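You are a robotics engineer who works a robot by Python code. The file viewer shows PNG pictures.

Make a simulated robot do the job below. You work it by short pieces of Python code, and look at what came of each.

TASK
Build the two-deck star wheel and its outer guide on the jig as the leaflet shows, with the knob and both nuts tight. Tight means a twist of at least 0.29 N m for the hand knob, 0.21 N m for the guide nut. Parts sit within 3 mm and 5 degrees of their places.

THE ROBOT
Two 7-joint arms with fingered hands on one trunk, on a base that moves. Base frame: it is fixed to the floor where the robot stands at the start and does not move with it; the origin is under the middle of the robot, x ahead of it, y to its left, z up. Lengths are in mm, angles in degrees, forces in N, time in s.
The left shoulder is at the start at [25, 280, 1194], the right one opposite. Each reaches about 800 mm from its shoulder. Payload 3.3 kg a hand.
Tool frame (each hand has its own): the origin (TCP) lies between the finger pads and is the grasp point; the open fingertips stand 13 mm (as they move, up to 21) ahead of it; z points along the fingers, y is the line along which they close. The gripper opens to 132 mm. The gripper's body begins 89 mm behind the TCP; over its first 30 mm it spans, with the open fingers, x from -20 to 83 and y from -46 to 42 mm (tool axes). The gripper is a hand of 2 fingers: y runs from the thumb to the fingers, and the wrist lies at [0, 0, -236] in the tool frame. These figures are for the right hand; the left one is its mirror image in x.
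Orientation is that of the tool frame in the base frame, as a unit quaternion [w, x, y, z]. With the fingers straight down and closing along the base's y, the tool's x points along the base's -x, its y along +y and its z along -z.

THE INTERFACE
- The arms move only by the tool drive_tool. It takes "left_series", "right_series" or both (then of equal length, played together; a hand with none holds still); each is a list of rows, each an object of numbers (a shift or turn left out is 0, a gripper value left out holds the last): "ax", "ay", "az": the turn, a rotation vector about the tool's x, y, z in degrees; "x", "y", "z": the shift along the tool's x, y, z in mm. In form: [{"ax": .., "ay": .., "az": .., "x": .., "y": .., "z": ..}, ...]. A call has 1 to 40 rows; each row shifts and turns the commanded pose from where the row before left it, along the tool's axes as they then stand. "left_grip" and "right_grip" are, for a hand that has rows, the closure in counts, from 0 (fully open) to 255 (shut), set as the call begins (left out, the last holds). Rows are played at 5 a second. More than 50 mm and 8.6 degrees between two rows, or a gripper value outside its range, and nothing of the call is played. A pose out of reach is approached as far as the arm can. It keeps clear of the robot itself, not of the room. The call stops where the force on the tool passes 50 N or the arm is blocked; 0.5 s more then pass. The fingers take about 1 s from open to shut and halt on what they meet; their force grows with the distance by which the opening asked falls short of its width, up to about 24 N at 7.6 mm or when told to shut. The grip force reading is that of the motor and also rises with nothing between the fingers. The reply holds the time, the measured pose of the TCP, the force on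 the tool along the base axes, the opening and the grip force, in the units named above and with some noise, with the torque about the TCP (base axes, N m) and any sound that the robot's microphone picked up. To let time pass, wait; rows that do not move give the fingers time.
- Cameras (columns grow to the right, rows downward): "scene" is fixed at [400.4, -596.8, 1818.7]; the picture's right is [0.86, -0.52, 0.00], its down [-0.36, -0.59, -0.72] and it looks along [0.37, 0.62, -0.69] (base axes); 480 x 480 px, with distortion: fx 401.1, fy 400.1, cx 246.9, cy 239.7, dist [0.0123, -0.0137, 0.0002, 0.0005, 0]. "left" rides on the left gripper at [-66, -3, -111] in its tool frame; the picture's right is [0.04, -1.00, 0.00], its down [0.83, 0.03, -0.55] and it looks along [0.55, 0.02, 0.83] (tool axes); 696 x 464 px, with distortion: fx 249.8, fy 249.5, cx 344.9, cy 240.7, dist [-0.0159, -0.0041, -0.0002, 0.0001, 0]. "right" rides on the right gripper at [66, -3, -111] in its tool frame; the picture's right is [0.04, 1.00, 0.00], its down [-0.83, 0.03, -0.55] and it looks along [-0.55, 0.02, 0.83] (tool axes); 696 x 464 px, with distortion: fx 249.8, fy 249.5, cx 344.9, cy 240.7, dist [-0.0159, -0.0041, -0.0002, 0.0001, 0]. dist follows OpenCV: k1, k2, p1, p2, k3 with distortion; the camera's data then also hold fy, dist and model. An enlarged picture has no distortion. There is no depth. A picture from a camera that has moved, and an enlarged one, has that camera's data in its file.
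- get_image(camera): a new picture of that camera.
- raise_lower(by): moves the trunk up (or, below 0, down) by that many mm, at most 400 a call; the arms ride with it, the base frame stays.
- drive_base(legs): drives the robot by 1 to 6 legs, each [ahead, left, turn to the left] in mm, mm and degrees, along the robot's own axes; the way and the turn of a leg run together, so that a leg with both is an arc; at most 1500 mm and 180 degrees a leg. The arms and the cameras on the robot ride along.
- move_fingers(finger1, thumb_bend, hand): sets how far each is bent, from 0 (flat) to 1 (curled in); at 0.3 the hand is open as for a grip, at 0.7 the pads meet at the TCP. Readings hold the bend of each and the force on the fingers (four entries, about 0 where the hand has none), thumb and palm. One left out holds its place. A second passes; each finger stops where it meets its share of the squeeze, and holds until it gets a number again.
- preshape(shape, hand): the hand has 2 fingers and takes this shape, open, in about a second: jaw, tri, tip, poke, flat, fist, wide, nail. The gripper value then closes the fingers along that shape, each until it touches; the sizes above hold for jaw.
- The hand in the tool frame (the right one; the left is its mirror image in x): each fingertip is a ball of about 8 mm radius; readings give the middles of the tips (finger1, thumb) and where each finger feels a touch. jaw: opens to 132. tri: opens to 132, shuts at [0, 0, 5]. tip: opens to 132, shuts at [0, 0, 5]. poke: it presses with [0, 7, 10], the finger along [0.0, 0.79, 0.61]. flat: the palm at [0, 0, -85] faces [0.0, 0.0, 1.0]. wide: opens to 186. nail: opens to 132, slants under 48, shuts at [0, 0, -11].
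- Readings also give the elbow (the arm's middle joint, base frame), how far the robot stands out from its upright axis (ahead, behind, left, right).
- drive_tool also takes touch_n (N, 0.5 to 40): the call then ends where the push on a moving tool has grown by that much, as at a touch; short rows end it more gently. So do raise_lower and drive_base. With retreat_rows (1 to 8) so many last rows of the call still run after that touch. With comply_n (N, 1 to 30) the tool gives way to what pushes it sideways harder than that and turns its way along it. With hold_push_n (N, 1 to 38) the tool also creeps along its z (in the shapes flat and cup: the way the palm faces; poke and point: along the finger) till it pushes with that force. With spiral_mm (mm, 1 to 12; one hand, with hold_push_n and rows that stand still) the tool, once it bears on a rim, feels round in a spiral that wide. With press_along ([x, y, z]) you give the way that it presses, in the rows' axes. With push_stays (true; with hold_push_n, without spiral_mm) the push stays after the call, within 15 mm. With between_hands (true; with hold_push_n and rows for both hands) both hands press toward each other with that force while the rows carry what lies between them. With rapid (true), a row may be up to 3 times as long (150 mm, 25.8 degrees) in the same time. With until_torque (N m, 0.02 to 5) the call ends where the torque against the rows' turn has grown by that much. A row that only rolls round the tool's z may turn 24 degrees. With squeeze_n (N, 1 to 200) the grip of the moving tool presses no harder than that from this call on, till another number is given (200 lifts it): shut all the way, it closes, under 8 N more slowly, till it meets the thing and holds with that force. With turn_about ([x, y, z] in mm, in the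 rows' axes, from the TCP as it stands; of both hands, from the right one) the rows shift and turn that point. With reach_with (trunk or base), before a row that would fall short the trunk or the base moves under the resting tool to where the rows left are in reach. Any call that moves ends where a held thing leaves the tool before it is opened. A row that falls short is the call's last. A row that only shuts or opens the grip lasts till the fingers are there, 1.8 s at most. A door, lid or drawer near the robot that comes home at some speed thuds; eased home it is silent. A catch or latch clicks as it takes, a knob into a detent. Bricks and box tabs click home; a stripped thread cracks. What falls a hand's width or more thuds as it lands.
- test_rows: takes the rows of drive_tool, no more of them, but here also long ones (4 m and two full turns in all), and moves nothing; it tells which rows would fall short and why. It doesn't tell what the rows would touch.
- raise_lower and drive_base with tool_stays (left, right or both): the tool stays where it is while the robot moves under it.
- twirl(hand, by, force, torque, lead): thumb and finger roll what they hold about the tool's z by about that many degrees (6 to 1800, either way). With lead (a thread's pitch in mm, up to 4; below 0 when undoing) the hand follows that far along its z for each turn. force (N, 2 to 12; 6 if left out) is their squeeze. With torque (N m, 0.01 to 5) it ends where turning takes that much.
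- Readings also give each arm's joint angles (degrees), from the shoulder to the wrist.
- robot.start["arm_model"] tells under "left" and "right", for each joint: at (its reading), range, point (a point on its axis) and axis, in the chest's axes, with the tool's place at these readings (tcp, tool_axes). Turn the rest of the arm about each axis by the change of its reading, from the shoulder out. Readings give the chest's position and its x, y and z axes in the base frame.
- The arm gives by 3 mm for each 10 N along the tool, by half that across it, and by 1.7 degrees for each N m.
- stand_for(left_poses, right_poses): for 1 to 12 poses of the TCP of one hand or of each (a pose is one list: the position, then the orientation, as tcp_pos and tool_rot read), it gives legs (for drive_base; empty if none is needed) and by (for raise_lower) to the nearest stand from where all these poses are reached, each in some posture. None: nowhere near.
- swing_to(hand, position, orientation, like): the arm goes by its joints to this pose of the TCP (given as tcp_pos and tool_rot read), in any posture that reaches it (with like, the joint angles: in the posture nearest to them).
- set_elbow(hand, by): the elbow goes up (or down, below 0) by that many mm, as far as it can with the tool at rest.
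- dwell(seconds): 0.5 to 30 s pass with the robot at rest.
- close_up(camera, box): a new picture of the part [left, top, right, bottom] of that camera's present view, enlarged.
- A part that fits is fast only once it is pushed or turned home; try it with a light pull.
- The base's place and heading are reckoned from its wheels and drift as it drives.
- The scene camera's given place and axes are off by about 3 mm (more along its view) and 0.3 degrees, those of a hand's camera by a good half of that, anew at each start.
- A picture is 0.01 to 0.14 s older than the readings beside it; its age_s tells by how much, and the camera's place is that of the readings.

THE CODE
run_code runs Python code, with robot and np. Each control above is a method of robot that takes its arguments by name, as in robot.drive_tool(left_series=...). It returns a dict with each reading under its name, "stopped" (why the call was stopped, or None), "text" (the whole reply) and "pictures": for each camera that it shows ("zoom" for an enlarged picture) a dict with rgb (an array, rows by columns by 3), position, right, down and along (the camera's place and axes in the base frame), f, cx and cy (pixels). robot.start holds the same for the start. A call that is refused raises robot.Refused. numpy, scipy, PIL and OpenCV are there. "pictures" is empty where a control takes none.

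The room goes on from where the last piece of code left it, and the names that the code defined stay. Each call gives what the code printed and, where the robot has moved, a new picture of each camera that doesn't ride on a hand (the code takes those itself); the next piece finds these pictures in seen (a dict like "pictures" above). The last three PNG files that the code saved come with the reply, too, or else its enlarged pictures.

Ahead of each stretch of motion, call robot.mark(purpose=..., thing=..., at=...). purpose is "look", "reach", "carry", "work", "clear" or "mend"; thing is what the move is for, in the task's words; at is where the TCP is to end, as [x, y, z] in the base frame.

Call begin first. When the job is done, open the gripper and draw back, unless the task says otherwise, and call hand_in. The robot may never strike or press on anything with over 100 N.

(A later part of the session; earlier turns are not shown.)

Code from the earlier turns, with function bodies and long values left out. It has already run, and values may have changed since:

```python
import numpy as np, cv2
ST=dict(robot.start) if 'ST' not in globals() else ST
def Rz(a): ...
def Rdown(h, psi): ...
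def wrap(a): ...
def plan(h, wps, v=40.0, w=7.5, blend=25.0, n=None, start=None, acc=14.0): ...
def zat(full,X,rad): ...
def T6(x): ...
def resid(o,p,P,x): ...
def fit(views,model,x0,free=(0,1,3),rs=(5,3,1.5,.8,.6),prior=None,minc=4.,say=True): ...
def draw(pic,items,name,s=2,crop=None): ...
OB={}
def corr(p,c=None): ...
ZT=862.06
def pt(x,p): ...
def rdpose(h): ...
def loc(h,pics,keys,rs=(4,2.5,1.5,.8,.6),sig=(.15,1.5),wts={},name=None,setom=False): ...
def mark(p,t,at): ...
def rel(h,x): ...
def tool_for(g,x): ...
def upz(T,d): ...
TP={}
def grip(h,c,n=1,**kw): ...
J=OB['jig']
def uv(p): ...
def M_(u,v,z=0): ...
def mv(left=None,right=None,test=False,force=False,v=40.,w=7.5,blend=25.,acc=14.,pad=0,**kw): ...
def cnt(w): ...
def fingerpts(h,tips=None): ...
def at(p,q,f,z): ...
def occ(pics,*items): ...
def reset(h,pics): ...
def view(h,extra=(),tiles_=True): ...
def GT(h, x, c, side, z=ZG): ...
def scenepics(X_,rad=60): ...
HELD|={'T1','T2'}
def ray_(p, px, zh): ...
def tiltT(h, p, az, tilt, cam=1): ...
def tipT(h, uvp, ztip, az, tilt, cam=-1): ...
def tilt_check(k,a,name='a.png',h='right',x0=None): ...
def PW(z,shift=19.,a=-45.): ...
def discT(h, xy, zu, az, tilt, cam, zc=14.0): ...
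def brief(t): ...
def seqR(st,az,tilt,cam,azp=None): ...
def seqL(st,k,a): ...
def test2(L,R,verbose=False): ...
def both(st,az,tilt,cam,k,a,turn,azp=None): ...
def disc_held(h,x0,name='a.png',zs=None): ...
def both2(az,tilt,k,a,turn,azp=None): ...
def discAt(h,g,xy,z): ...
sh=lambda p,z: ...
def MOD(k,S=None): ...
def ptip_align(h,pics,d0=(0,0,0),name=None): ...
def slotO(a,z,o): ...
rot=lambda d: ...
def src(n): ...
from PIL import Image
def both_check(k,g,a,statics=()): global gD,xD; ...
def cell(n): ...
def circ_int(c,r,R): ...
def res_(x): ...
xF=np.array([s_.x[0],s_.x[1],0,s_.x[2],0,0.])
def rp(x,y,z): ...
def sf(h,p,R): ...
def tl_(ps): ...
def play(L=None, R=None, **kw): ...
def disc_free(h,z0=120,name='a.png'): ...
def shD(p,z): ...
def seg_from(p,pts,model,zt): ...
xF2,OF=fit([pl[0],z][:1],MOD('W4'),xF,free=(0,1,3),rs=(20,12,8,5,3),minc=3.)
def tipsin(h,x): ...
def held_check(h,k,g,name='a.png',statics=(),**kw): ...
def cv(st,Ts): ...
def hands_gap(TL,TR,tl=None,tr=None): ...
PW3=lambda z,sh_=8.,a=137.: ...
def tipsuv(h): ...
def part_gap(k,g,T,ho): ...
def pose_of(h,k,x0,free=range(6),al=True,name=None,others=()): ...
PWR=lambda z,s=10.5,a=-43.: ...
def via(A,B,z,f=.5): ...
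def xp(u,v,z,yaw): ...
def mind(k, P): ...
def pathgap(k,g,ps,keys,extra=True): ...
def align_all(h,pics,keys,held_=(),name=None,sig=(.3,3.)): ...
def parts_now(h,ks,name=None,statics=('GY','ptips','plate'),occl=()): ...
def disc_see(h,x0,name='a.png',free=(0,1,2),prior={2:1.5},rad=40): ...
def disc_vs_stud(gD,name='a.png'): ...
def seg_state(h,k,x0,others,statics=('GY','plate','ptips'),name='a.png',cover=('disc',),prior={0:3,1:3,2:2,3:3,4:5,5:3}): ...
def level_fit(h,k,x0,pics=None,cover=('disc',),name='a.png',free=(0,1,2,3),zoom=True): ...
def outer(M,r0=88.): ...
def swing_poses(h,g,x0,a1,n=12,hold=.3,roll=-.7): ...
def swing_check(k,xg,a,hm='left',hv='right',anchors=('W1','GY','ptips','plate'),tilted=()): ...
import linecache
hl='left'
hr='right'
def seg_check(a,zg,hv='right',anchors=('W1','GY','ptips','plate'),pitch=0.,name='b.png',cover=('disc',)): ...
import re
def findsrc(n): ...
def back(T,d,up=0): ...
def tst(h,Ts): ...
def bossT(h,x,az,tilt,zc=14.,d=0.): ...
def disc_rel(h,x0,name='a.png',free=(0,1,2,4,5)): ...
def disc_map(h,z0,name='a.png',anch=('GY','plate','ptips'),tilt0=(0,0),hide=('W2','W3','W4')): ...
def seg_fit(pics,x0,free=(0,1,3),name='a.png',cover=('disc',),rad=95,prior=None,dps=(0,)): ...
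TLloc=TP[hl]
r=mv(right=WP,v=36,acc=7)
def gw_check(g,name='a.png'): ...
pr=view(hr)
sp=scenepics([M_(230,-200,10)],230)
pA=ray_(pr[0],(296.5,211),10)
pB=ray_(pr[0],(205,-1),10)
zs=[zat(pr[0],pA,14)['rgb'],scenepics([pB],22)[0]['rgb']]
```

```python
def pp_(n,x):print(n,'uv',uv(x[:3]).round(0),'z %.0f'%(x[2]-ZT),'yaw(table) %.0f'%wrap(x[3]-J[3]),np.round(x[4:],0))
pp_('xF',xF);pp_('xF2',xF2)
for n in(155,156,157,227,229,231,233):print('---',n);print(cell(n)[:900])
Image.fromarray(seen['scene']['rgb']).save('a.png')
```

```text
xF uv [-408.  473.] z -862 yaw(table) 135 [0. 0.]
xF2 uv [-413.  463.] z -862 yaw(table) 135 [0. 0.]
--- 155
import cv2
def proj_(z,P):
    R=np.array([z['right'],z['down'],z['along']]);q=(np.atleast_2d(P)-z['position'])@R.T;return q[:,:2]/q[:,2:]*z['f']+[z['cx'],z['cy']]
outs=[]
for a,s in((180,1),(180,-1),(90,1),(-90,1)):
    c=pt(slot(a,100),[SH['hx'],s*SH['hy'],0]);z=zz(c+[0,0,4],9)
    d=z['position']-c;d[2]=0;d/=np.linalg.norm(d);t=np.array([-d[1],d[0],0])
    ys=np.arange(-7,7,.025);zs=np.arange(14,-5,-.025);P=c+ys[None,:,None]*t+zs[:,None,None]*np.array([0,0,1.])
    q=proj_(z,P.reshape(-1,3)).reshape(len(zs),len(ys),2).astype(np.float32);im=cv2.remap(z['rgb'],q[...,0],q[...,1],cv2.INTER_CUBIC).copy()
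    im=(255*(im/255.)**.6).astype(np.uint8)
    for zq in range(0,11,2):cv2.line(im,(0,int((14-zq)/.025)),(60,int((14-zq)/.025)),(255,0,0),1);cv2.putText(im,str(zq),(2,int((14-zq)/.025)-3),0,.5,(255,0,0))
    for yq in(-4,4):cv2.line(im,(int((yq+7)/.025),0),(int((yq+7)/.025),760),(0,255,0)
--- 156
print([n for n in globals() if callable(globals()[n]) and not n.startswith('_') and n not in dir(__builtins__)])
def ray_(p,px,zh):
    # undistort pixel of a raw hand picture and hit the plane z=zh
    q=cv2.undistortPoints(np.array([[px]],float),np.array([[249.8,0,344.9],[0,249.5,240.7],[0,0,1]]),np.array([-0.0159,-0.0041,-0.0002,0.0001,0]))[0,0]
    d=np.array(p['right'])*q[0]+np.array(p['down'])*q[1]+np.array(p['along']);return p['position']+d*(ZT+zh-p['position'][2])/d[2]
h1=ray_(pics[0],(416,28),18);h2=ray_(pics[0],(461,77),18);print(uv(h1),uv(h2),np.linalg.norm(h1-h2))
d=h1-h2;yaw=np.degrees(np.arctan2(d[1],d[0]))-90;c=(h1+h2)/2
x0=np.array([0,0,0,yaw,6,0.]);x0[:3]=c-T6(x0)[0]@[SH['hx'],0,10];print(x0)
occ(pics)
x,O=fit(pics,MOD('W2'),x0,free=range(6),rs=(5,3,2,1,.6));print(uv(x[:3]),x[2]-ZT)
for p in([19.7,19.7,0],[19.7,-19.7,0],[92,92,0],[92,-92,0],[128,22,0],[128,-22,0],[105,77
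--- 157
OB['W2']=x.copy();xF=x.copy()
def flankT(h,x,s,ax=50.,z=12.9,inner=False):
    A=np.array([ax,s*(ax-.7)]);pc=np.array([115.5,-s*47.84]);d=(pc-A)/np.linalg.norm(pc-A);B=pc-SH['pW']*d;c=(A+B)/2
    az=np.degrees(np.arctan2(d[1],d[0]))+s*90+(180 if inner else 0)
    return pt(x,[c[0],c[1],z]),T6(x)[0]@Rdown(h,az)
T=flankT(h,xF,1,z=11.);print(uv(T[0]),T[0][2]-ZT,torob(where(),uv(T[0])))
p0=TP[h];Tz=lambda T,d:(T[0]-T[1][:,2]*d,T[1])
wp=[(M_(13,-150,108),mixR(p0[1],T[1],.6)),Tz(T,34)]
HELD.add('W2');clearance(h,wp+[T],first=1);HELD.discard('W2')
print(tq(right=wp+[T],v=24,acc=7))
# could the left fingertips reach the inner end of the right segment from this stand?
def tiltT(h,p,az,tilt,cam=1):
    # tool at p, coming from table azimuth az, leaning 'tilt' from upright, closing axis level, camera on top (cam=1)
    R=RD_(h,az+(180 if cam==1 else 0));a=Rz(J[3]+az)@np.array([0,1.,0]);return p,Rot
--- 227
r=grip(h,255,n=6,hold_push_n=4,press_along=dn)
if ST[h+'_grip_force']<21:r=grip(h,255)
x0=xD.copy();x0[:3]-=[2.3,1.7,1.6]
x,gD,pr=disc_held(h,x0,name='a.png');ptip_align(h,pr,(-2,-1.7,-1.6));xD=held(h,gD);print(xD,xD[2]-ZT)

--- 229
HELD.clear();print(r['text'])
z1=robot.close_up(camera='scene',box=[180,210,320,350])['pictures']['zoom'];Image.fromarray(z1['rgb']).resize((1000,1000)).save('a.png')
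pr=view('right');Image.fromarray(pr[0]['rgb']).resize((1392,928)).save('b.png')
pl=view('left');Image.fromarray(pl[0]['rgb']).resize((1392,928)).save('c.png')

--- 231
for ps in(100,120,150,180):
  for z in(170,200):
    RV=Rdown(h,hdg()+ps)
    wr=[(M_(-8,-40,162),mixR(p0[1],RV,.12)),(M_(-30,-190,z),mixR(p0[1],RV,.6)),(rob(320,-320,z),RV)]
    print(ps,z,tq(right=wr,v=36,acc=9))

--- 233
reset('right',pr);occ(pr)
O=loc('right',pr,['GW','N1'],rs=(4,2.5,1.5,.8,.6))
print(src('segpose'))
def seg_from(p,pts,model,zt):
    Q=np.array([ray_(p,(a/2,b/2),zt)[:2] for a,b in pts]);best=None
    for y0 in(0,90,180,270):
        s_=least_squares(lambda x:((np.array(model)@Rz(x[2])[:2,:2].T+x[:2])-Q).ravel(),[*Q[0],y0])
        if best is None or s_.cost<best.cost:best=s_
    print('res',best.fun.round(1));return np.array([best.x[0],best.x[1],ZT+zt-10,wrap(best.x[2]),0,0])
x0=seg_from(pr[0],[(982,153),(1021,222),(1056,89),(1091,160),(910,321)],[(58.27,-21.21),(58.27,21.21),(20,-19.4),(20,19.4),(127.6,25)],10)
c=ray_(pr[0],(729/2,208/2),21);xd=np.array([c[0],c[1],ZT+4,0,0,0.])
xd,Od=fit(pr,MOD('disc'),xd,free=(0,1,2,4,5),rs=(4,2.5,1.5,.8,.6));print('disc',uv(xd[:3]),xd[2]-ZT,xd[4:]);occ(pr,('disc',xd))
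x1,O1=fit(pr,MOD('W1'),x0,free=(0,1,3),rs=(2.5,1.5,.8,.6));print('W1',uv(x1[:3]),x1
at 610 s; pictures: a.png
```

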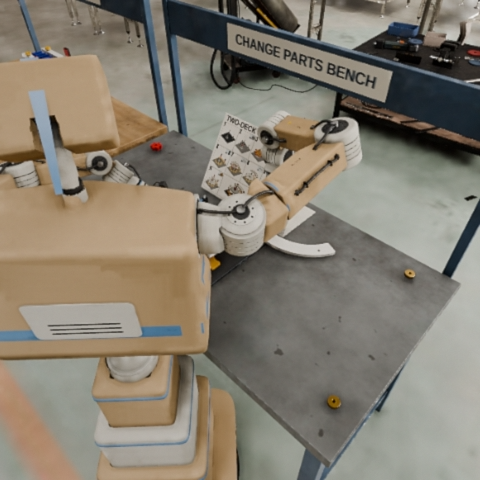

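```python
d=pB-pA;d/=np.linalg.norm(d);n_=np.array([d[1],-d[0],0]);print(Rz(-J[3])@n_)
yaw=np.degrees(np.arctan2(n_[1],n_[0]));c=(pA+pB)/2-n_*157.7;x0=np.array([c[0],c[1],ZT,yaw,0,0])
occ(pr);xg,Og=fit(pr,MOD('GW'),x0,free=(0,1,3),rs=(5,3,2,1.2,.8,.6));OB['GW']=xg.copy();print('middle',uv(pt(xg,[177.5,0,0])),'yaw',wrap(xg[3]-J[3]))
draw(pr[0],[(MOD('GW'),xg,Og[0])],'a.png',s=2)
for nm,px in(('foot front corner',(517,341)),('foot back corner',(146,301)),('front far corner',(545,765))):print(nm,uv(ray_(pr[0],(px[0]/2,px[1]/2),1)))
# board edge: intersect with the plane v=const
def onv(p,px,v):
    a=ray_(p,px,0);o=p['position'];A=np.r_[uv(a),0];O_=np.r_[uv(o),o[2]-ZT];f=(v-O_[1])/(A[1]-O_[1]);return O_+(A-O_)*f
v0=uv(ray_(pr[0],(517/2,341/2),1))[1];print([onv(pr[0],(a/2,b/2),v0).round(0) for a,b in((190,437),(0,492))])
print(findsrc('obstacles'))
```

```text
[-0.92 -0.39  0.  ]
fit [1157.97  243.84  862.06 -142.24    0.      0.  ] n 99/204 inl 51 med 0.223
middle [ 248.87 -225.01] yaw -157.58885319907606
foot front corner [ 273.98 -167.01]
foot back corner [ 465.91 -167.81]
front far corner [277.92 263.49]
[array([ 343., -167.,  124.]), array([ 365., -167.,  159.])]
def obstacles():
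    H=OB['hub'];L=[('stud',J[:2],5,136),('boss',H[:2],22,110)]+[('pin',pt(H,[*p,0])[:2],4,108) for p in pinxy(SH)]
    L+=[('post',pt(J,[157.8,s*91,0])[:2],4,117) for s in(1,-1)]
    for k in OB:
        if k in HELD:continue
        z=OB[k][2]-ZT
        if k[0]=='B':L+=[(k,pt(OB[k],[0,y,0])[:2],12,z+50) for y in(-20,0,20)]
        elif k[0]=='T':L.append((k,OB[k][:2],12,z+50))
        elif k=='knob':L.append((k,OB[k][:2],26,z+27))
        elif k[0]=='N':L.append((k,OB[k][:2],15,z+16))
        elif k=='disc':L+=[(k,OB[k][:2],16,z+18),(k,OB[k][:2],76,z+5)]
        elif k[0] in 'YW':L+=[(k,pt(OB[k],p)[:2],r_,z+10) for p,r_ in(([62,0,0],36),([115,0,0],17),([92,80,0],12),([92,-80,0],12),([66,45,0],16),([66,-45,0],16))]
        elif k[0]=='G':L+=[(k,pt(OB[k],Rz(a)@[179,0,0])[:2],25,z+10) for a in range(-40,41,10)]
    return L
at 610 s; pictures: a.png
```

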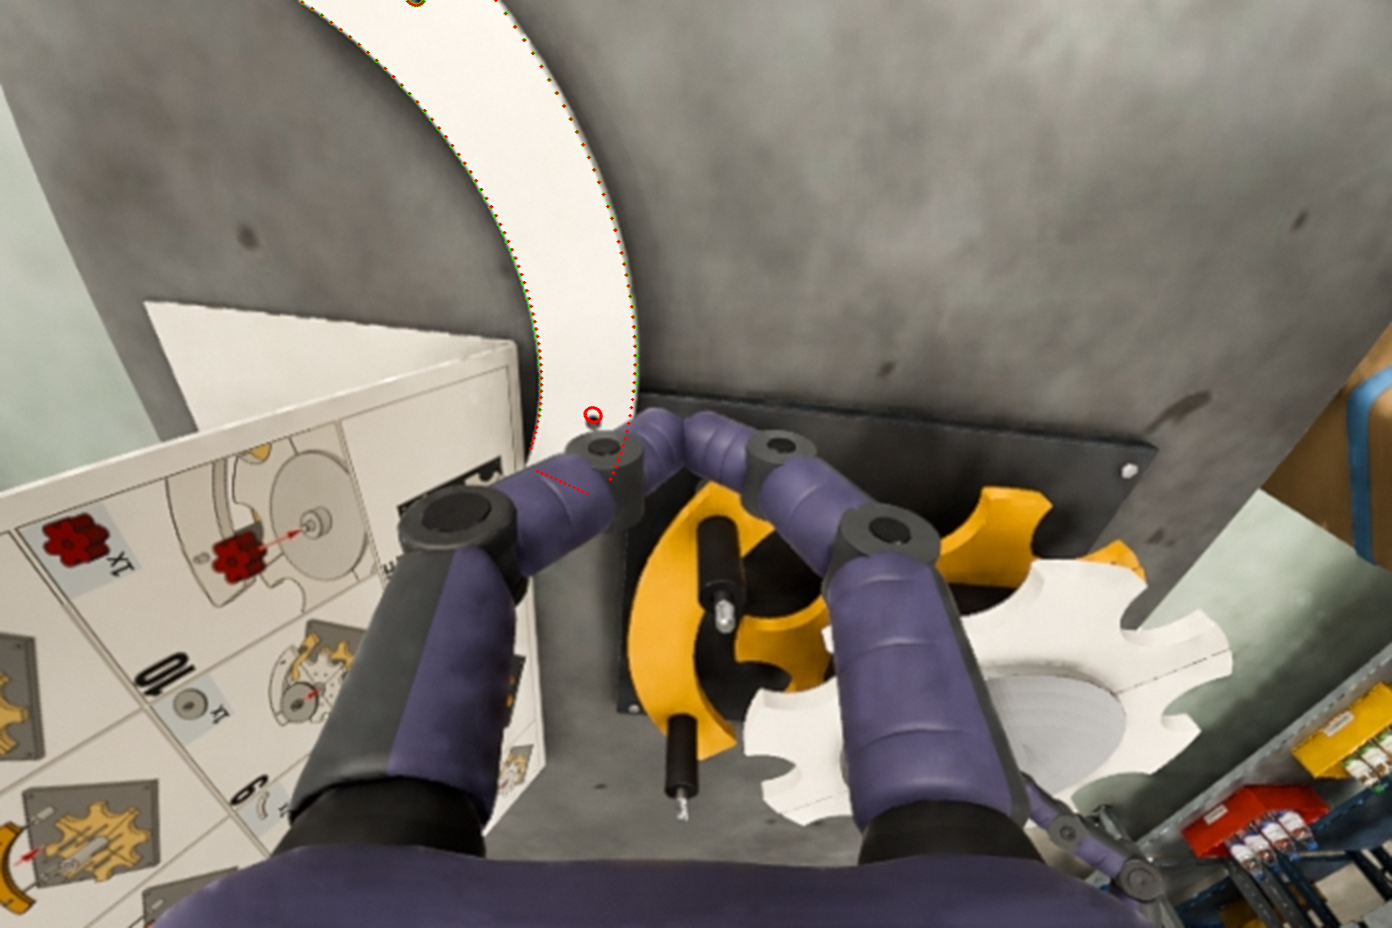

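```python
TP[hl]=rdpose(hl);GP=GT(hr,OB['GW'],'W',1)
WL=[upz(TP[hl],22),back(TP[hl],18,34)];WR=[(at(TP[hr][0],GP[0],.85,100),GP[1]),upz(GP,32)]
for T_ in plan(hr,WR+[GP],start=TP[hr])[::2]:
    F=fingerpts(hr,[[0,38,5],[0,-38,5]]);U=(F[:,:3]@T_[1].T+T_[0]-[J[0],J[1],ZT])@Rz(J[3])
    d=np.hypot(np.maximum(-167-U[:,1],0),np.maximum((274+.56*U[:,2]-U[:,0])*.87,0))-F[:,3];print(int(d.min()),end=' ')
mark('mend','white guide',GP[0])
r=mv(left=WL,right=WR,v=24,acc=8,blend=20,left_grip=cnt(56),right_grip=cnt(62))
pr=view(hr);reset(hr,pr);occ(pr)
xg,Og=fit(pr,MOD('GW'),OB['GW'],free=range(6),rs=(4,3,2,1.2,.8,.6),prior={2:2,4:1,5:1});draw(pr[0],[(MOD('GW'),xg,Og[0])],'a.png',s=2);print('middle',uv(pt(xg,[177.5,0,0])),pt(xg,[177.5,0,0])[2]-ZT)
xd,pl=disc_map(hl,110,name='b.png',hide=('W1','W2','W3','W4'));OB['disc']=xd.copy();TLloc=TP[hl]
```

```text
101 68 28 19 9 rows t 612.8 stopped: None
left [ 704.68  296.51 1044.2 ] psi -39.6 F [-0.4, 0.6, -0.5] T [-0.01, -0.02, -0.05] w 57.1 gf 0.0 tips [[-0.8, 36.3, 5.0], [-0.2, -37.0, 4.5]] ff [0.0, 0.1] q [77, 7, -81, 72, -55, 16, 144]
right [1018.02  134.45  908.2 ] psi -52.1 F [0.8, -0.3, -0.2] T [-0.01, 0.02, 0.03] w 61.7 gf 0.2 tips [[-0.2, 39.0, 5.2], [-0.5, -40.0, 4.8]] ff [0.0, 0.0] q [95, 51, -126, 79, -59, 8, -37]
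  > left joints allow a turn about the tool's z of: [360.0, -50.0]
  > right joints allow a turn about the tool's z of: [220.0, -140.0]
  > stops so far: 1, the hardest at 53 N
fit [1154.73  243.81  861.36 -141.73   -2.53   -2.53] n 166/204 inl 163 med 0.058
middle [ 246.5  -225.55] 7.1375570303295035
loc left [ 705.38  298.74 1044.11] psi -39.78 lean [ 32.3  -28.49] | -readings [ 0.26  1.97 -0.3 ] [-0.39 -0.12 -0.31] | -planned [ 0.26  1.97 -0.3 ] | {'GY': (73, 0.07), 'plate': (50, 0.23), 'ptips': (47, 0.19)}
disc [718.74 287.08 971.57   0.    -0.95   0.12] inl 65 under 109.5
at 613 s; pictures: scene, a.png, b.png
```

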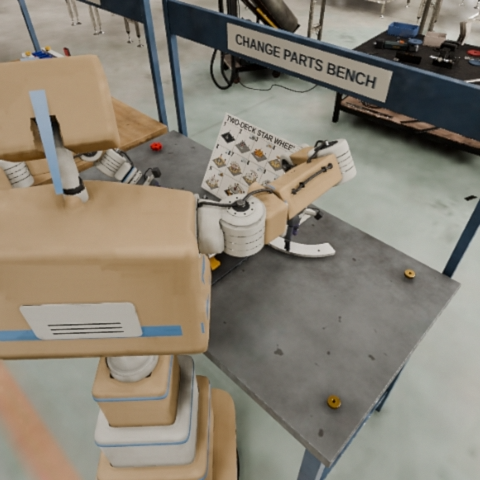

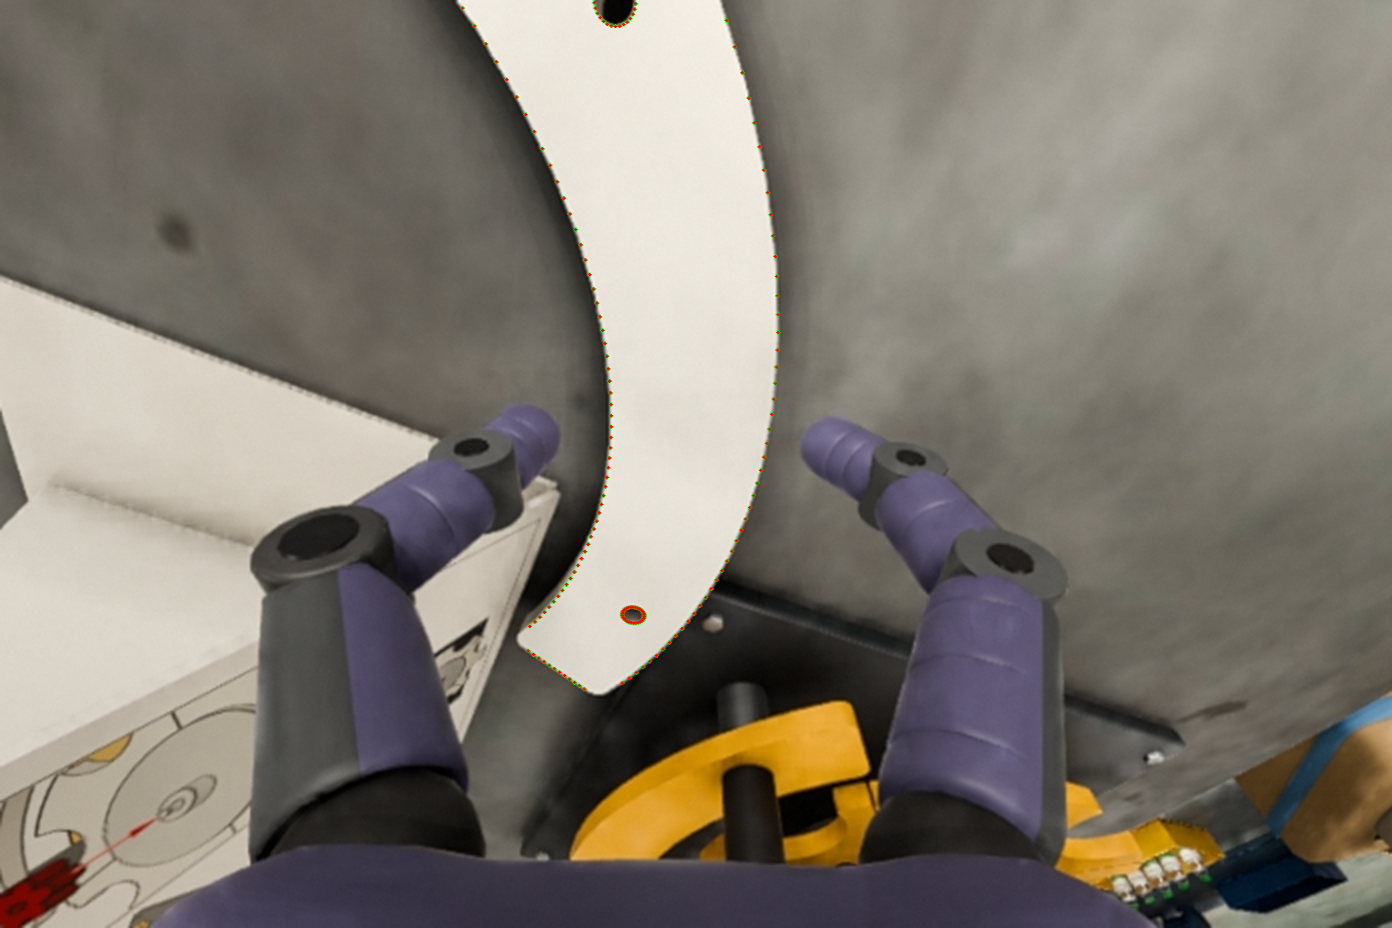

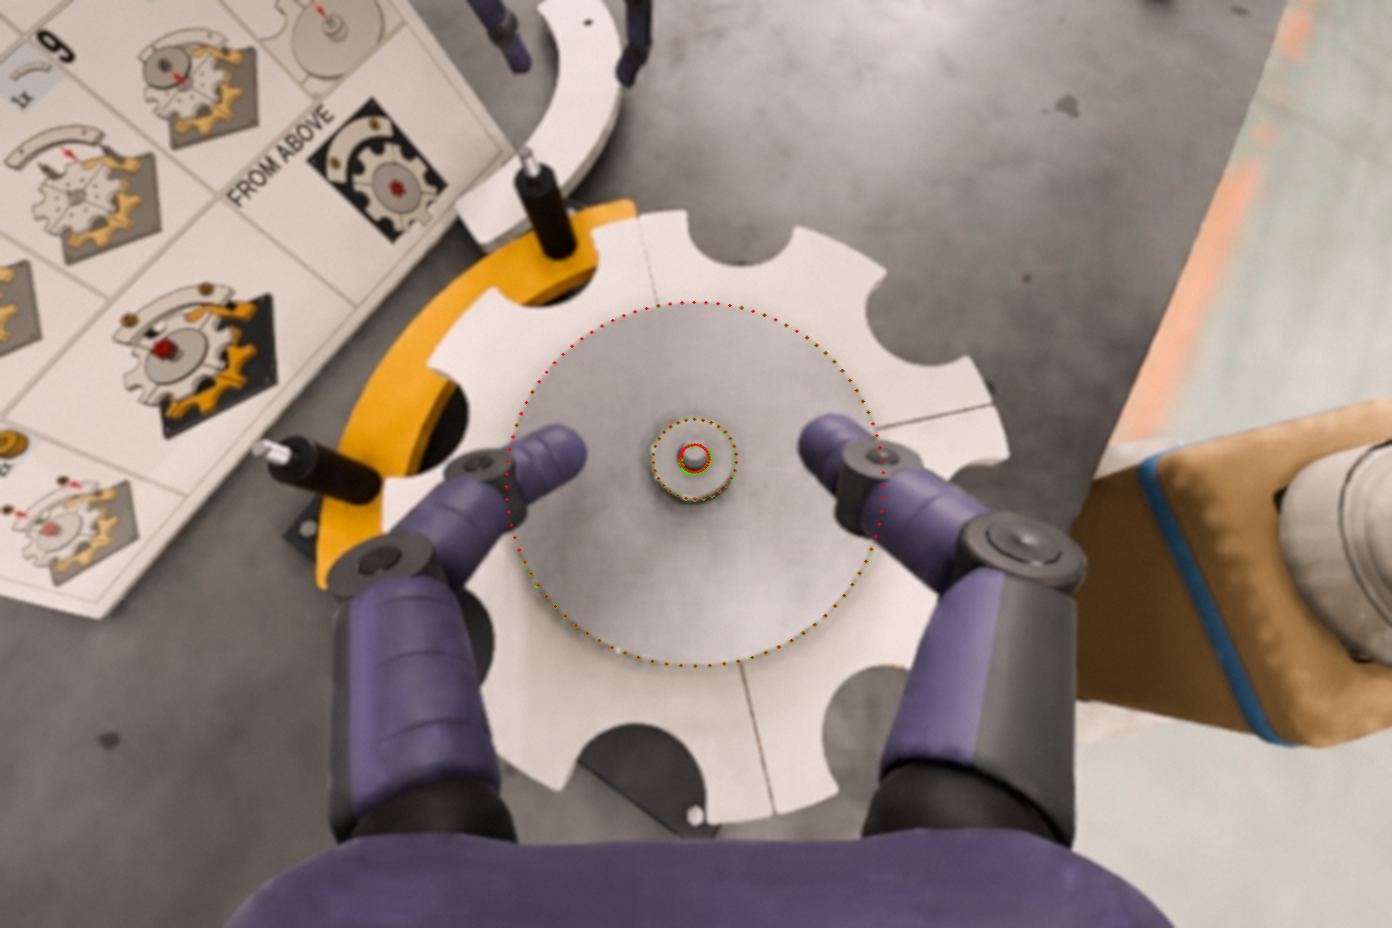

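```python
OB['GW']=xg.copy();Rg,tg_=T6(xg)
GP=(pt(xg,[177.6,0,8.8]),Rg@Rdown(hr,90))
r=mv(right=[(GP[0]-GP[1][:,2]*16,GP[1]),GP],v=10,acc=4,blend=8)
pr=view(hr);reset(hr,pr);occ(pr)
xg,Og=fit(pr,MOD('GW'),xg,free=range(6),rs=(3,2,1.2,.8,.6),prior={2:2,4:1,5:1});draw(pr[0],[(MOD('GW'),xg,Og[0])],'a.png',s=2)
def tipsG(x):
    R_,t_=T6(x);Q=np.array([R_.T@(TP[hr][0]+TP[hr][1]@np.array(q)-t_) for q in ST['right_fingertips']]);print('tips in the guide',Q.round(1).tolist());return Q
tipsG(xg)
```

```text
6 rows t 614.4 stopped: None
right [1017.    133.37  876.  ] psi -51.9 F [-1.0, -0.2, 0.2] T [0.01, 0.02, 0.02] w 61.7 gf 0.0 tips [[-0.2, 39.0, 5.2], [-0.5, -40.0, 4.8]] ff [0.0, 0.0] q [89, 48, -126, 71, -54, 13, -40]
  > right joints allow a turn about the tool's z of: [230.0, -140.0]
  > stops so far: 1, the hardest at 53 N
fit [1154.92  243.68  861.4  -141.8    -2.55   -2.61] n 144/204 inl 143 med 0.054
tips in the guide [[216.1, 0.7, 2.0], [137.1, 0.5, 2.4]]
at 614 s; pictures: scene, a.png
```

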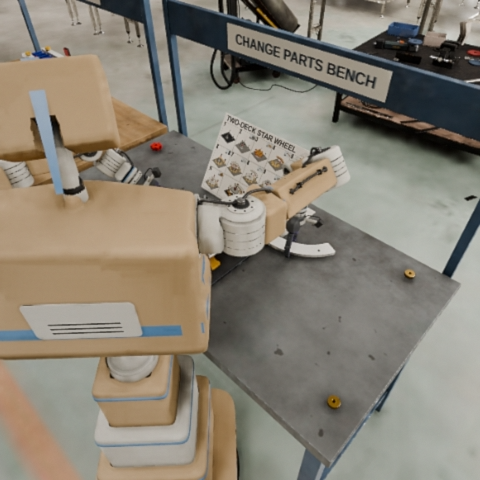

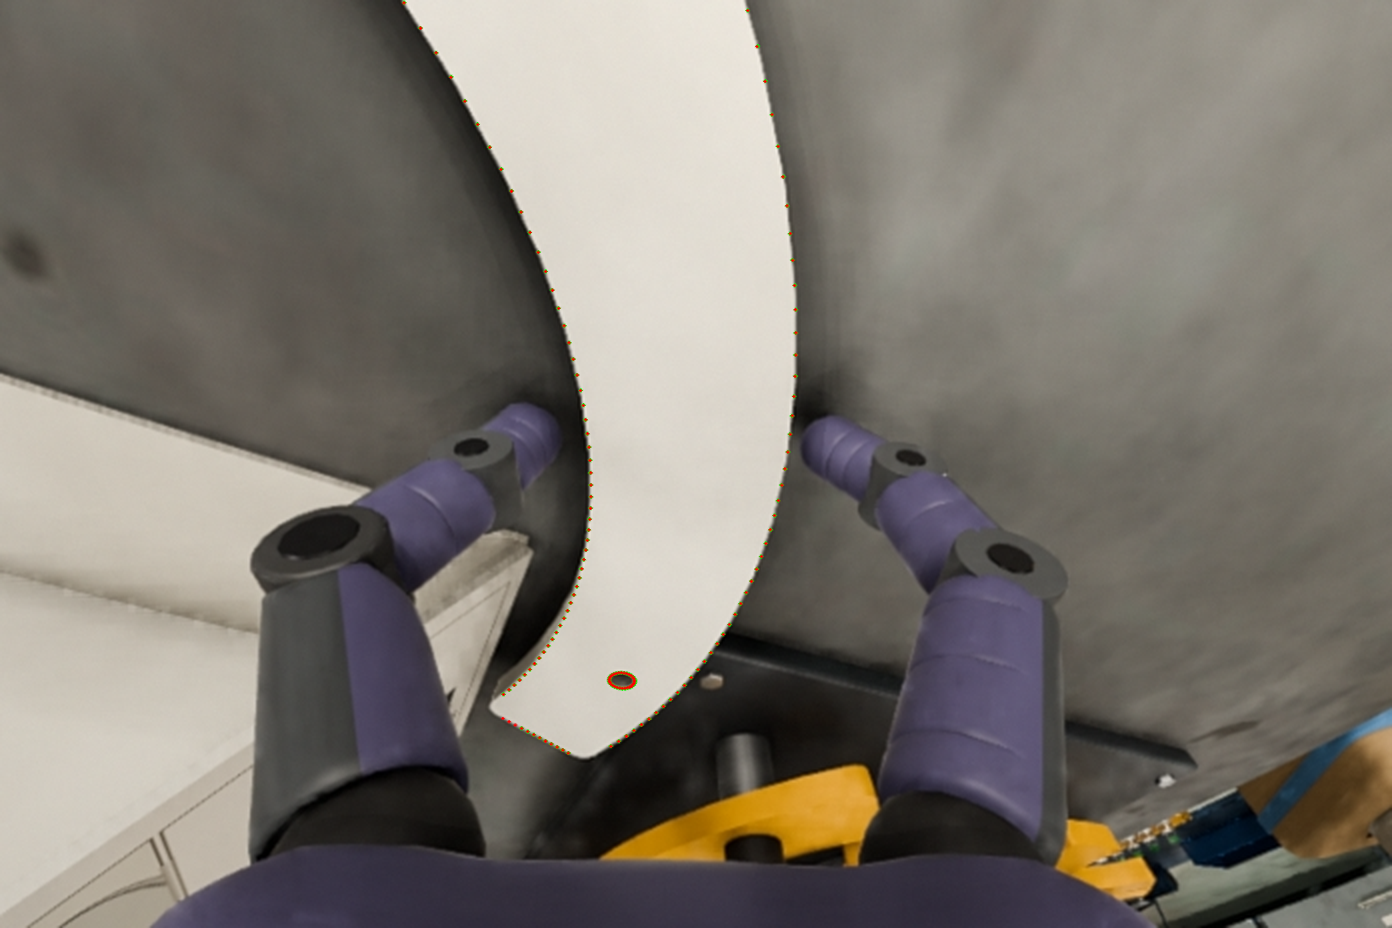

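```python
r=grip(hr,255,n=6)
pr=view(hr);reset(hr,pr);occ(pr)
xg,Og=fit(pr,MOD('GW'),xg,free=range(6),rs=(3,2,1.2,.8,.6),prior={2:2,4:1,5:1});draw(pr[0],[(MOD('GW'),xg,Og[0])],'a.png',s=2);tipsG(xg);gG=rel(hr,xg);HELD.add('GW')
def gpose(u,v,z,yaw):
    x=np.array([0,0,0,J[3]+yaw,0,0.]);x[:3]=M_(u,v,z)-Rz(x[3])@np.array([177.5,0,0]);return tool_for(gG,x)
def gw_clear(PP):
    Pm=MOD('GW')[0].copy();Pm[:,2]=0;out=[]
    for T_ in PP:
        U=((Pm@gG[0].T+gG[1])@T_[1].T+T_[0]-[J[0],J[1],ZT])@Rz(J[3])
        def box(u0,u1,v0,v1,z1):return np.linalg.norm(np.c_[np.maximum(np.maximum(u0-U[:,0],U[:,0]-u1),0),np.maximum(np.maximum(v0-U[:,1],U[:,1]-v1),0),np.maximum(U[:,2]-z1,0)],axis=1).min()
        def cyl(u,v,r_,z1):return np.hypot(np.maximum(np.hypot(U[:,0]-u,U[:,1]-v)-r_,0),np.maximum(U[:,2]-z1,0)).min()
        lf=np.hypot(np.maximum(-167-U[:,1],0),np.maximum((274+.56*U[:,2]-U[:,0])*.87,0)).min()
        out.append((int(U[:,2].min()),int(box(-85,195,-135,135,11)),int(lf),int(min(cyl(157.7,-91,12,117),cyl(157.7,91,12,117))),int(min(cyl(0,0,130,116),cyl(135,-115,45,50))),int(cyl(412,-567,15,16))))
    print('(low, plate, leaflet, posts, wheel, nut)');print(out)
y0=wrap(xg[3]-J[3])
WP=[upz(TP[hr],9),gpose(240,-275,20,y0),gpose(215,-345,22,y0+22),gpose(190,-375,24,y0+70),gpose(180,-375,30,y0+120),gpose(178,-345,45,-8)]
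PP=plan(hr,WP,30,7.5,25,acc=6,start=TP[hr]);gw_clear(PP);mv(right=WP,v=30,acc=6,test=True)
print(tst(hr,WP+[gpose(178,-300,140,0),gpose(177.5,0,140,0),gpose(177.5,0,100,0)]))
```

```text
t 617.3 stopped: None
right [1019.08  132.73  876.8 ] psi -51.9 F [0.7, -0.2, -0.3] T [-0.01, 0.0, -0.01] w 43.0 gf 23.8 tips [[0.4, 30.3, 5.5], [-0.3, -28.6, 3.2]] ff [22.5, 22.8] q [89, 48, -126, 71, -55, 13, -40]
  > left_mean force: [0.07, 0.12, -0.01]
  > right_mean force: [0.21, -0.07, 0.19]
  > right_touch: [[0.2, 25.0, 4.6], [-0.6, -23.8, 4.7]]
  > right joints allow a turn about the tool's z of: [230.0, -140.0]
  > stops so far: 1, the hardest at 53 N
fit [1155.79  244.8   861.09 -141.35   -3.08   -2.54] n 135/204 inl 132 med 0.054
tips in the guide [[208.2, 0.8, 0.7], [149.4, 0.6, 3.6]]
(low, plate, leaflet, posts, wheel, nut)
[(1, 15, 12, 48, 32, 224), (7, 17, 15, 48, 32, 220), (12, 18, 18, 49, 32, 209), (17, 18, 22, 55, 33, 192), (20, 20, 34, 62, 30, 175), (21, 37, 61, 72, 29, 165), (21, 67, 91, 98, 44, 157), (22, 87, 116, 119, 63, 157), (22, 99, 135, 131, 74, 165), (22, 113, 154, 147, 87, 176), (23, 128, 166, 165, 104, 187), (23, 145, 156, 186, 124, 199), (23, 164, 145, 207, 146, 210), (24, 182, 134, 227, 165, 220), (24, 178, 120, 221, 181, 231), (25, 162, 109, 206, 165, 240), (26, 146, 100, 189, 150, 248), (27, 131, 95, 174, 133, 254), (28, 119, 88, 160, 117, 258), (29, 111, 86, 149, 103, 261), (31, 102, 89, 139, 90, 263), (35, 89, 94, 125, 77, 266), (38, 81, 100, 111, 64, 266), (41, 77, 107, 104, 53, 265), (43, 75, 113, 100, 47, 264), (44, 74, 117, 98, 44, 263), (44, 74, 118, 98, 43, 262)]
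27 rows; right hand would fall short: row 23, 24, 25 (row 23: joint 3, 7 at its end (1 is at the shoulder); short by 5.0 mm and 5.0 degrees; another posture of the arm reaches the last pose; with reach_with the robot looks for a place from which the rows are in reach)
right hand would fall short: row 6, 7, 8 (row 6: joint 3, 7 at its end (1 is at the shoulder); short by 17.0 mm and 16.0 degrees; another posture of t
at 617 s; pictures: scene, a.png
```

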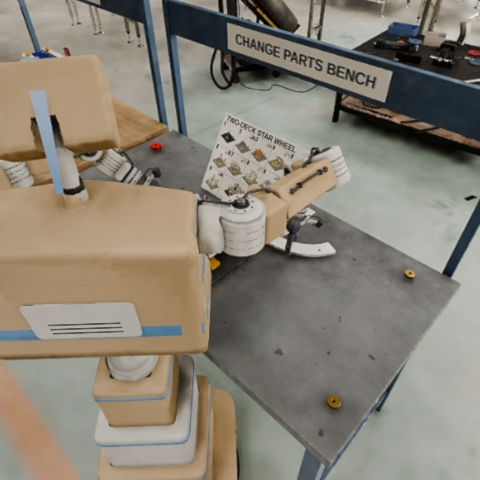

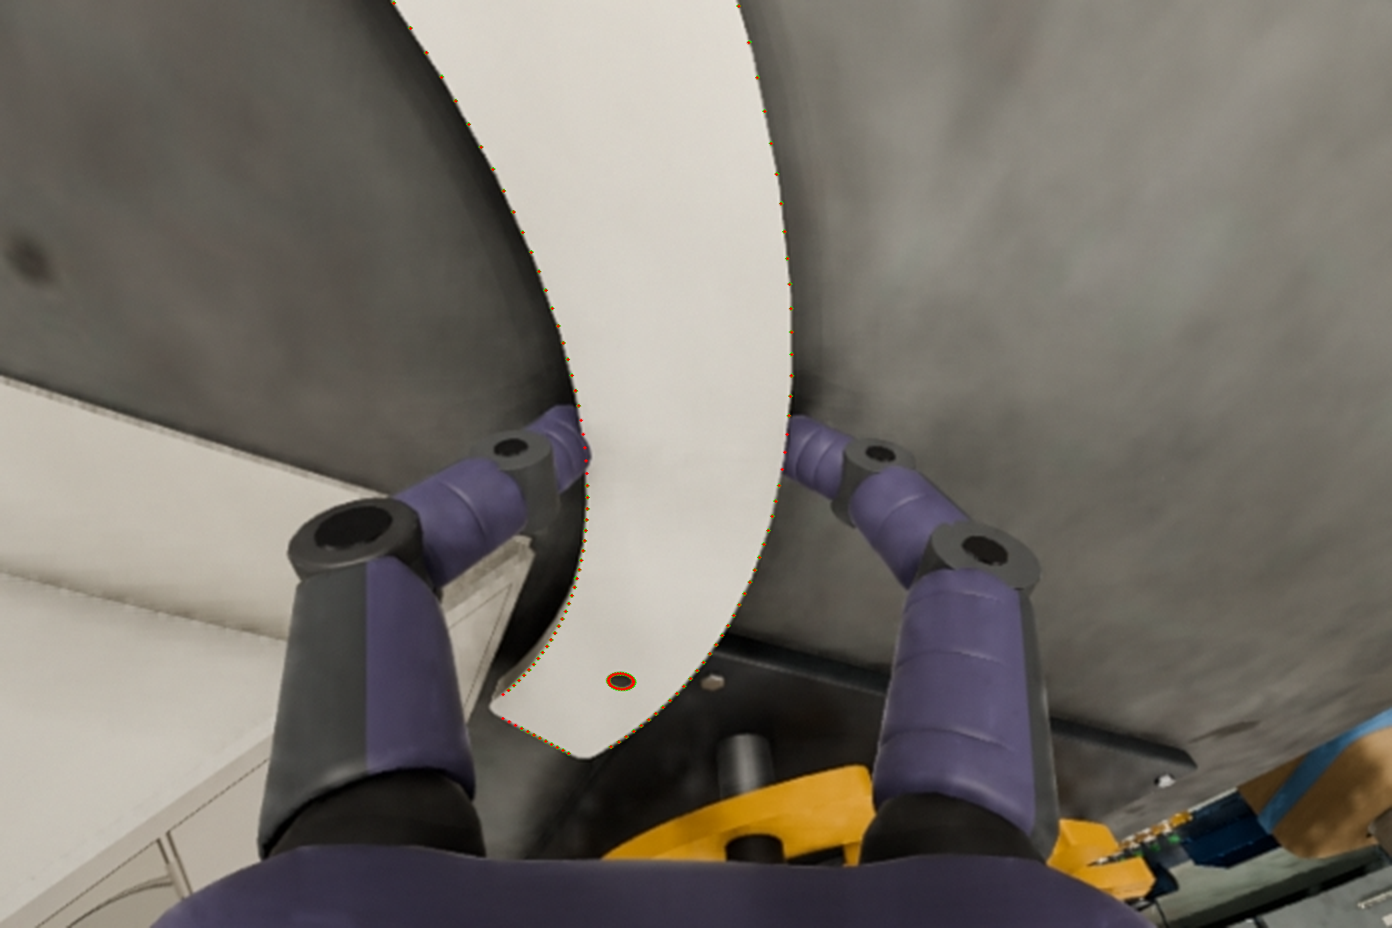

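```python
r=grip(hr,cnt(56),n=1);TP[hr]=rdpose(hr)
r=play(None,[upz(TP[hr],2.8)]*2)
pr=view(hr);reset(hr,pr);occ(pr)
xg,Og=fit(pr,MOD('GW'),xg,free=range(6),rs=(3,2,1.2,.8,.6),prior={2:2,4:1,5:1});draw(pr[0],[(MOD('GW'),xg,Og[0])],'a.png',s=2);Q=tipsG(xg)
if 3.2<Q[:,2].mean()<5.8:
    r=grip(hr,255,n=6)
    pr=view(hr);reset(hr,pr);occ(pr)
    xg,Og=fit(pr,MOD('GW'),xg,free=range(6),rs=(3,2,1.2,.8,.6),prior={2:2,4:1,5:1});draw(pr[0],[(MOD('GW'),xg,Og[0])],'a.png',s=2);tipsG(xg);gG=rel(hr,xg)
```

```text
t 618.2 stopped: None
right [1019.41  134.02  877.9 ] psi -51.9 F [-0.1, 0.2, 0.0] T [0.0, -0.03, 0.01] w 56.8 gf 0.1 tips [[-0.1, 35.8, 5.3], [0.0, -37.0, 5.1]] ff [0.0, 0.0] q [89, 48, -126, 71, -55, 13, -40]
  > left_mean force: [0.18, 0.2, -0.07]
  > right_mean force: [0.23, -0.22, -0.95]
  > right joints allow a turn about the tool's z of: [230.0, -140.0]
  > stops so far: 1, the hardest at 53 N
t 618.8 stopped: None
left [ 704.88  296.31 1044.1 ] psi -39.6 F [0.1, 0.3, 0.2] T [-0.01, 0.01, 0.01] w 57.1 gf 0.0 tips [[-0.8, 36.3, 5.0], [-0.2, -37.0, 4.5]] ff [0.1, 0.0] q [77, 6, -81, 72, -55, 16, 144]
right [1018.21  134.04  881.  ] psi -52.0 F [-0.6, -0.9, 0.4] T [-0.01, -0.02, 0.0] w 56.4 gf 0.0 tips [[-0.1, 35.8, 5.3], [0.0, -37.0, 5.1]] ff [0.1, 0.1] q [90, 48, -126, 72, -55, 13, -40]
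  > right joints allow a turn about the tool's z of: [230.0, -140.0]
  > stops so far: 1, the hardest at 53 N
fit [1155.12  228.72  861.51 -170.48   -4.41   -1.8 ] n 25/204 inl 23 med 0.075
tips in the guide [[183.7, 88.0, 4.4], [119.7, 53.3, 5.1]]
t 621.1 stopped: None
right [1017.68  132.75  882.  ] psi -52.0 F [-0.9, -0.2, 2.1] T [0.08, -0.1, 0.03] w 35.9 gf 13.2 tips [[-0.3, 25.0, 4.8], [0.0, -23.1, 2.7]] ff [8.4, 11.2] q [90, 49, -125, 72, -55, 13, -40]
  > left_mean force: [0.11, 0.0, -0.08]
  > right_mean force: [0.18, -0.11, 2.16]
  > right_touch: [[0.8, 23.5, 13.9], [-0.2, -23.4, 12.0]]
  > right joints allow a turn about the tool's z of: [230.0, -140.0]
  > stops so far: 1, the hardest at 53 N
fit [982.97 373.56 860.38 -69.95  -4.9   -1.75] n 53/204 inl 44 med 0.087
tips in the guide [[245.7, -74.5, -5.5], [231.2, -28.7, -2.7]]
at 621 s; pictures: scene, a.png
```

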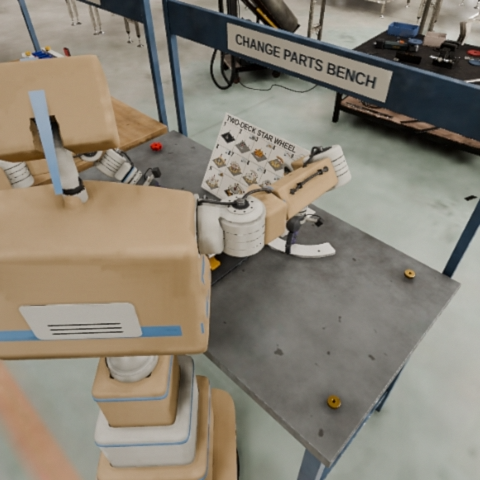

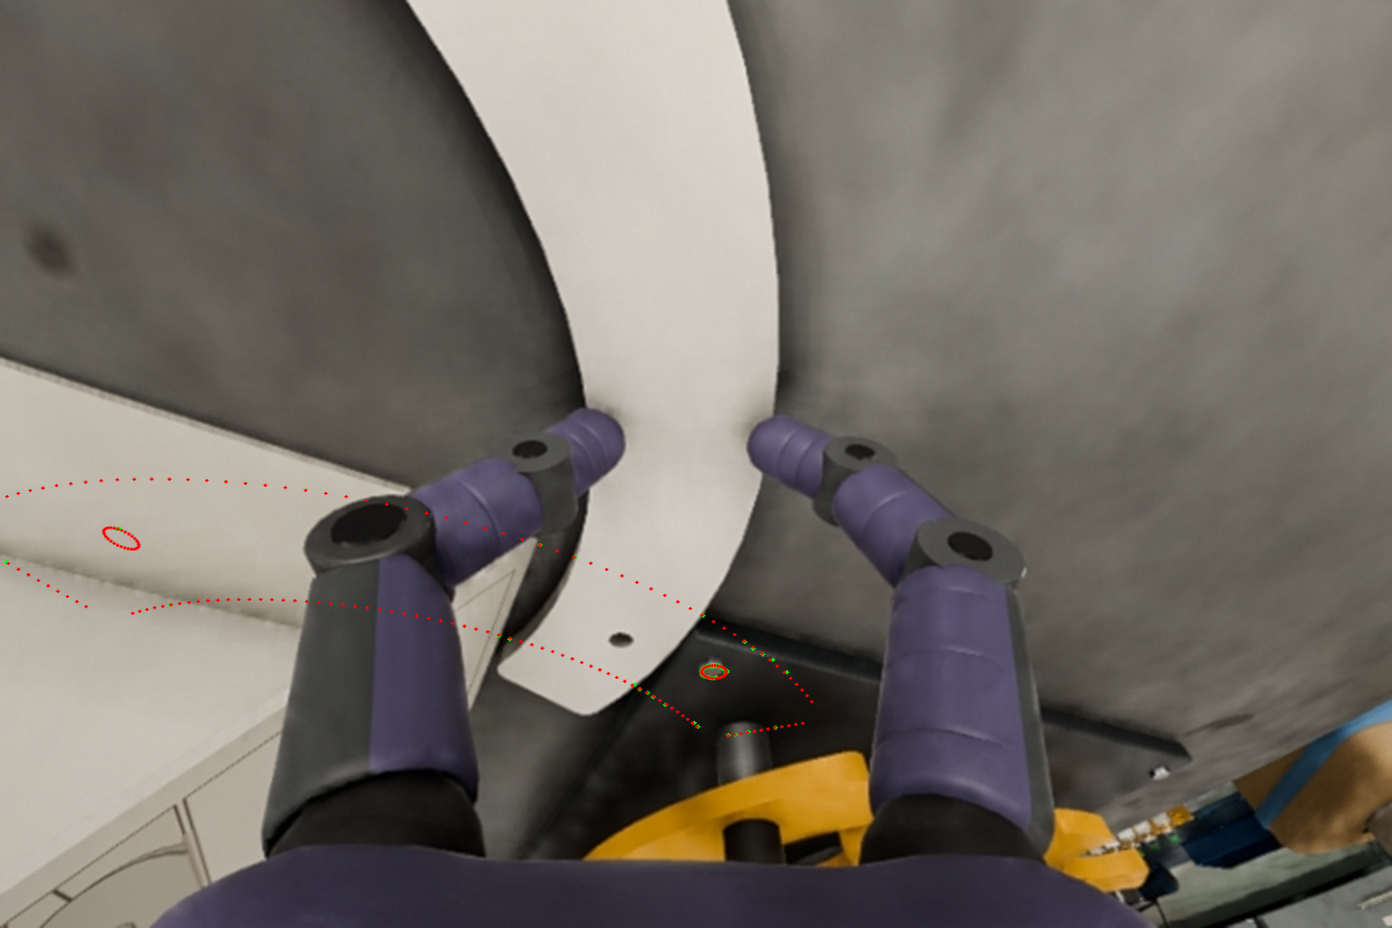

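```python
HELD.discard('GW');xrest=np.array([1154.92,243.68,861.4,-141.8,-2.55,-2.61])
def gfit(x0,flat=False,name='a.png',pics=None):
    pics=pics or view(hr);reset(hr,pics);occ(pics);M=MOD('GW');best=None;R0=Rz(x0[3])
    for d in[(0,0,0),(-2.5,0,0),(2.5,0,0),(0,3,0),(0,-3,0),(-5,0,0),(0,0,-2.5),(0,0,2.5)]:
        x1=x0.copy();x1[:3]+=R0@np.array(d,float)
        x,O=fit(pics,M,x1,free=(0,1,2,3) if flat else range(6),rs=(3,2,1.2,.8,.6),prior={0:6,1:6,2:3,3:3} if flat else{0:6,1:6,2:6,3:3,4:2,5:2},say=False);n=(np.abs(resid(O[0],corr(pics[0]),M[0],x))<.2).sum()
        if best is None or n>best[0]:best=(n,x,O[0])
        if n>115:break
    n,x,O=best;print('guide',x.round(2),'inl',n,'middle',uv(pt(x,[177.5,0,0])).round(1),'z %.1f'%(pt(x,[177.5,0,0])[2]-ZT));tipsG(x)
    if name:draw(pics[0],[(M,x,O)],name,s=2)
    return x,n,pics
x0=xrest.copy();x0[4:]=0;x0[2]=ZT-.6
xg,n,pr=gfit(x0,flat=True)
xp,Op=fit(pr,MOD('plate'),OB['plate'],free=(0,1),rs=(3,2,1.2,.8,.6));print('plate in readings',(xp-OB['plate'])[:2])
Rp,tp=T6(xp);print('bolt',Rp.T@(ray_(pr[0],(712/2,665/2),14)-tp))
def overlap(x):
    a=np.radians(np.arange(-46,0,.25));P=np.array([Rp.T@(pt(x,[202.1*np.cos(t),202.1*np.sin(t),0])-tp) for t in a]);m=P[:,1]>-135
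    return P[m,0].min().round(1),P[m][P[m,0].argmin()].round(1)
print('earlier rest',overlap(xrest),'now',overlap(xg))
```

```text
guide [1156.92  243.81  861.95 -141.96    0.      0.  ] inl 108 middle [ 248.2 -225.6] z -0.1
tips in the guide [[203.8, 0.7, 16.3], [155.6, 1.0, 16.4]]
fit [718.31 285.8  862.06  15.32   0.     0.  ] n 60/256 inl 38 med 0.183
plate in readings [ 0.44 -0.37]
bolt [ 195.16 -137.6    14.  ]
earlier rest (np.float64(209.4), array([ 209.4, -134.4,   11.7])) now (np.float64(211.0), array([ 211. , -134.3,   -0.1]))
at 621 s; pictures: a.png
```

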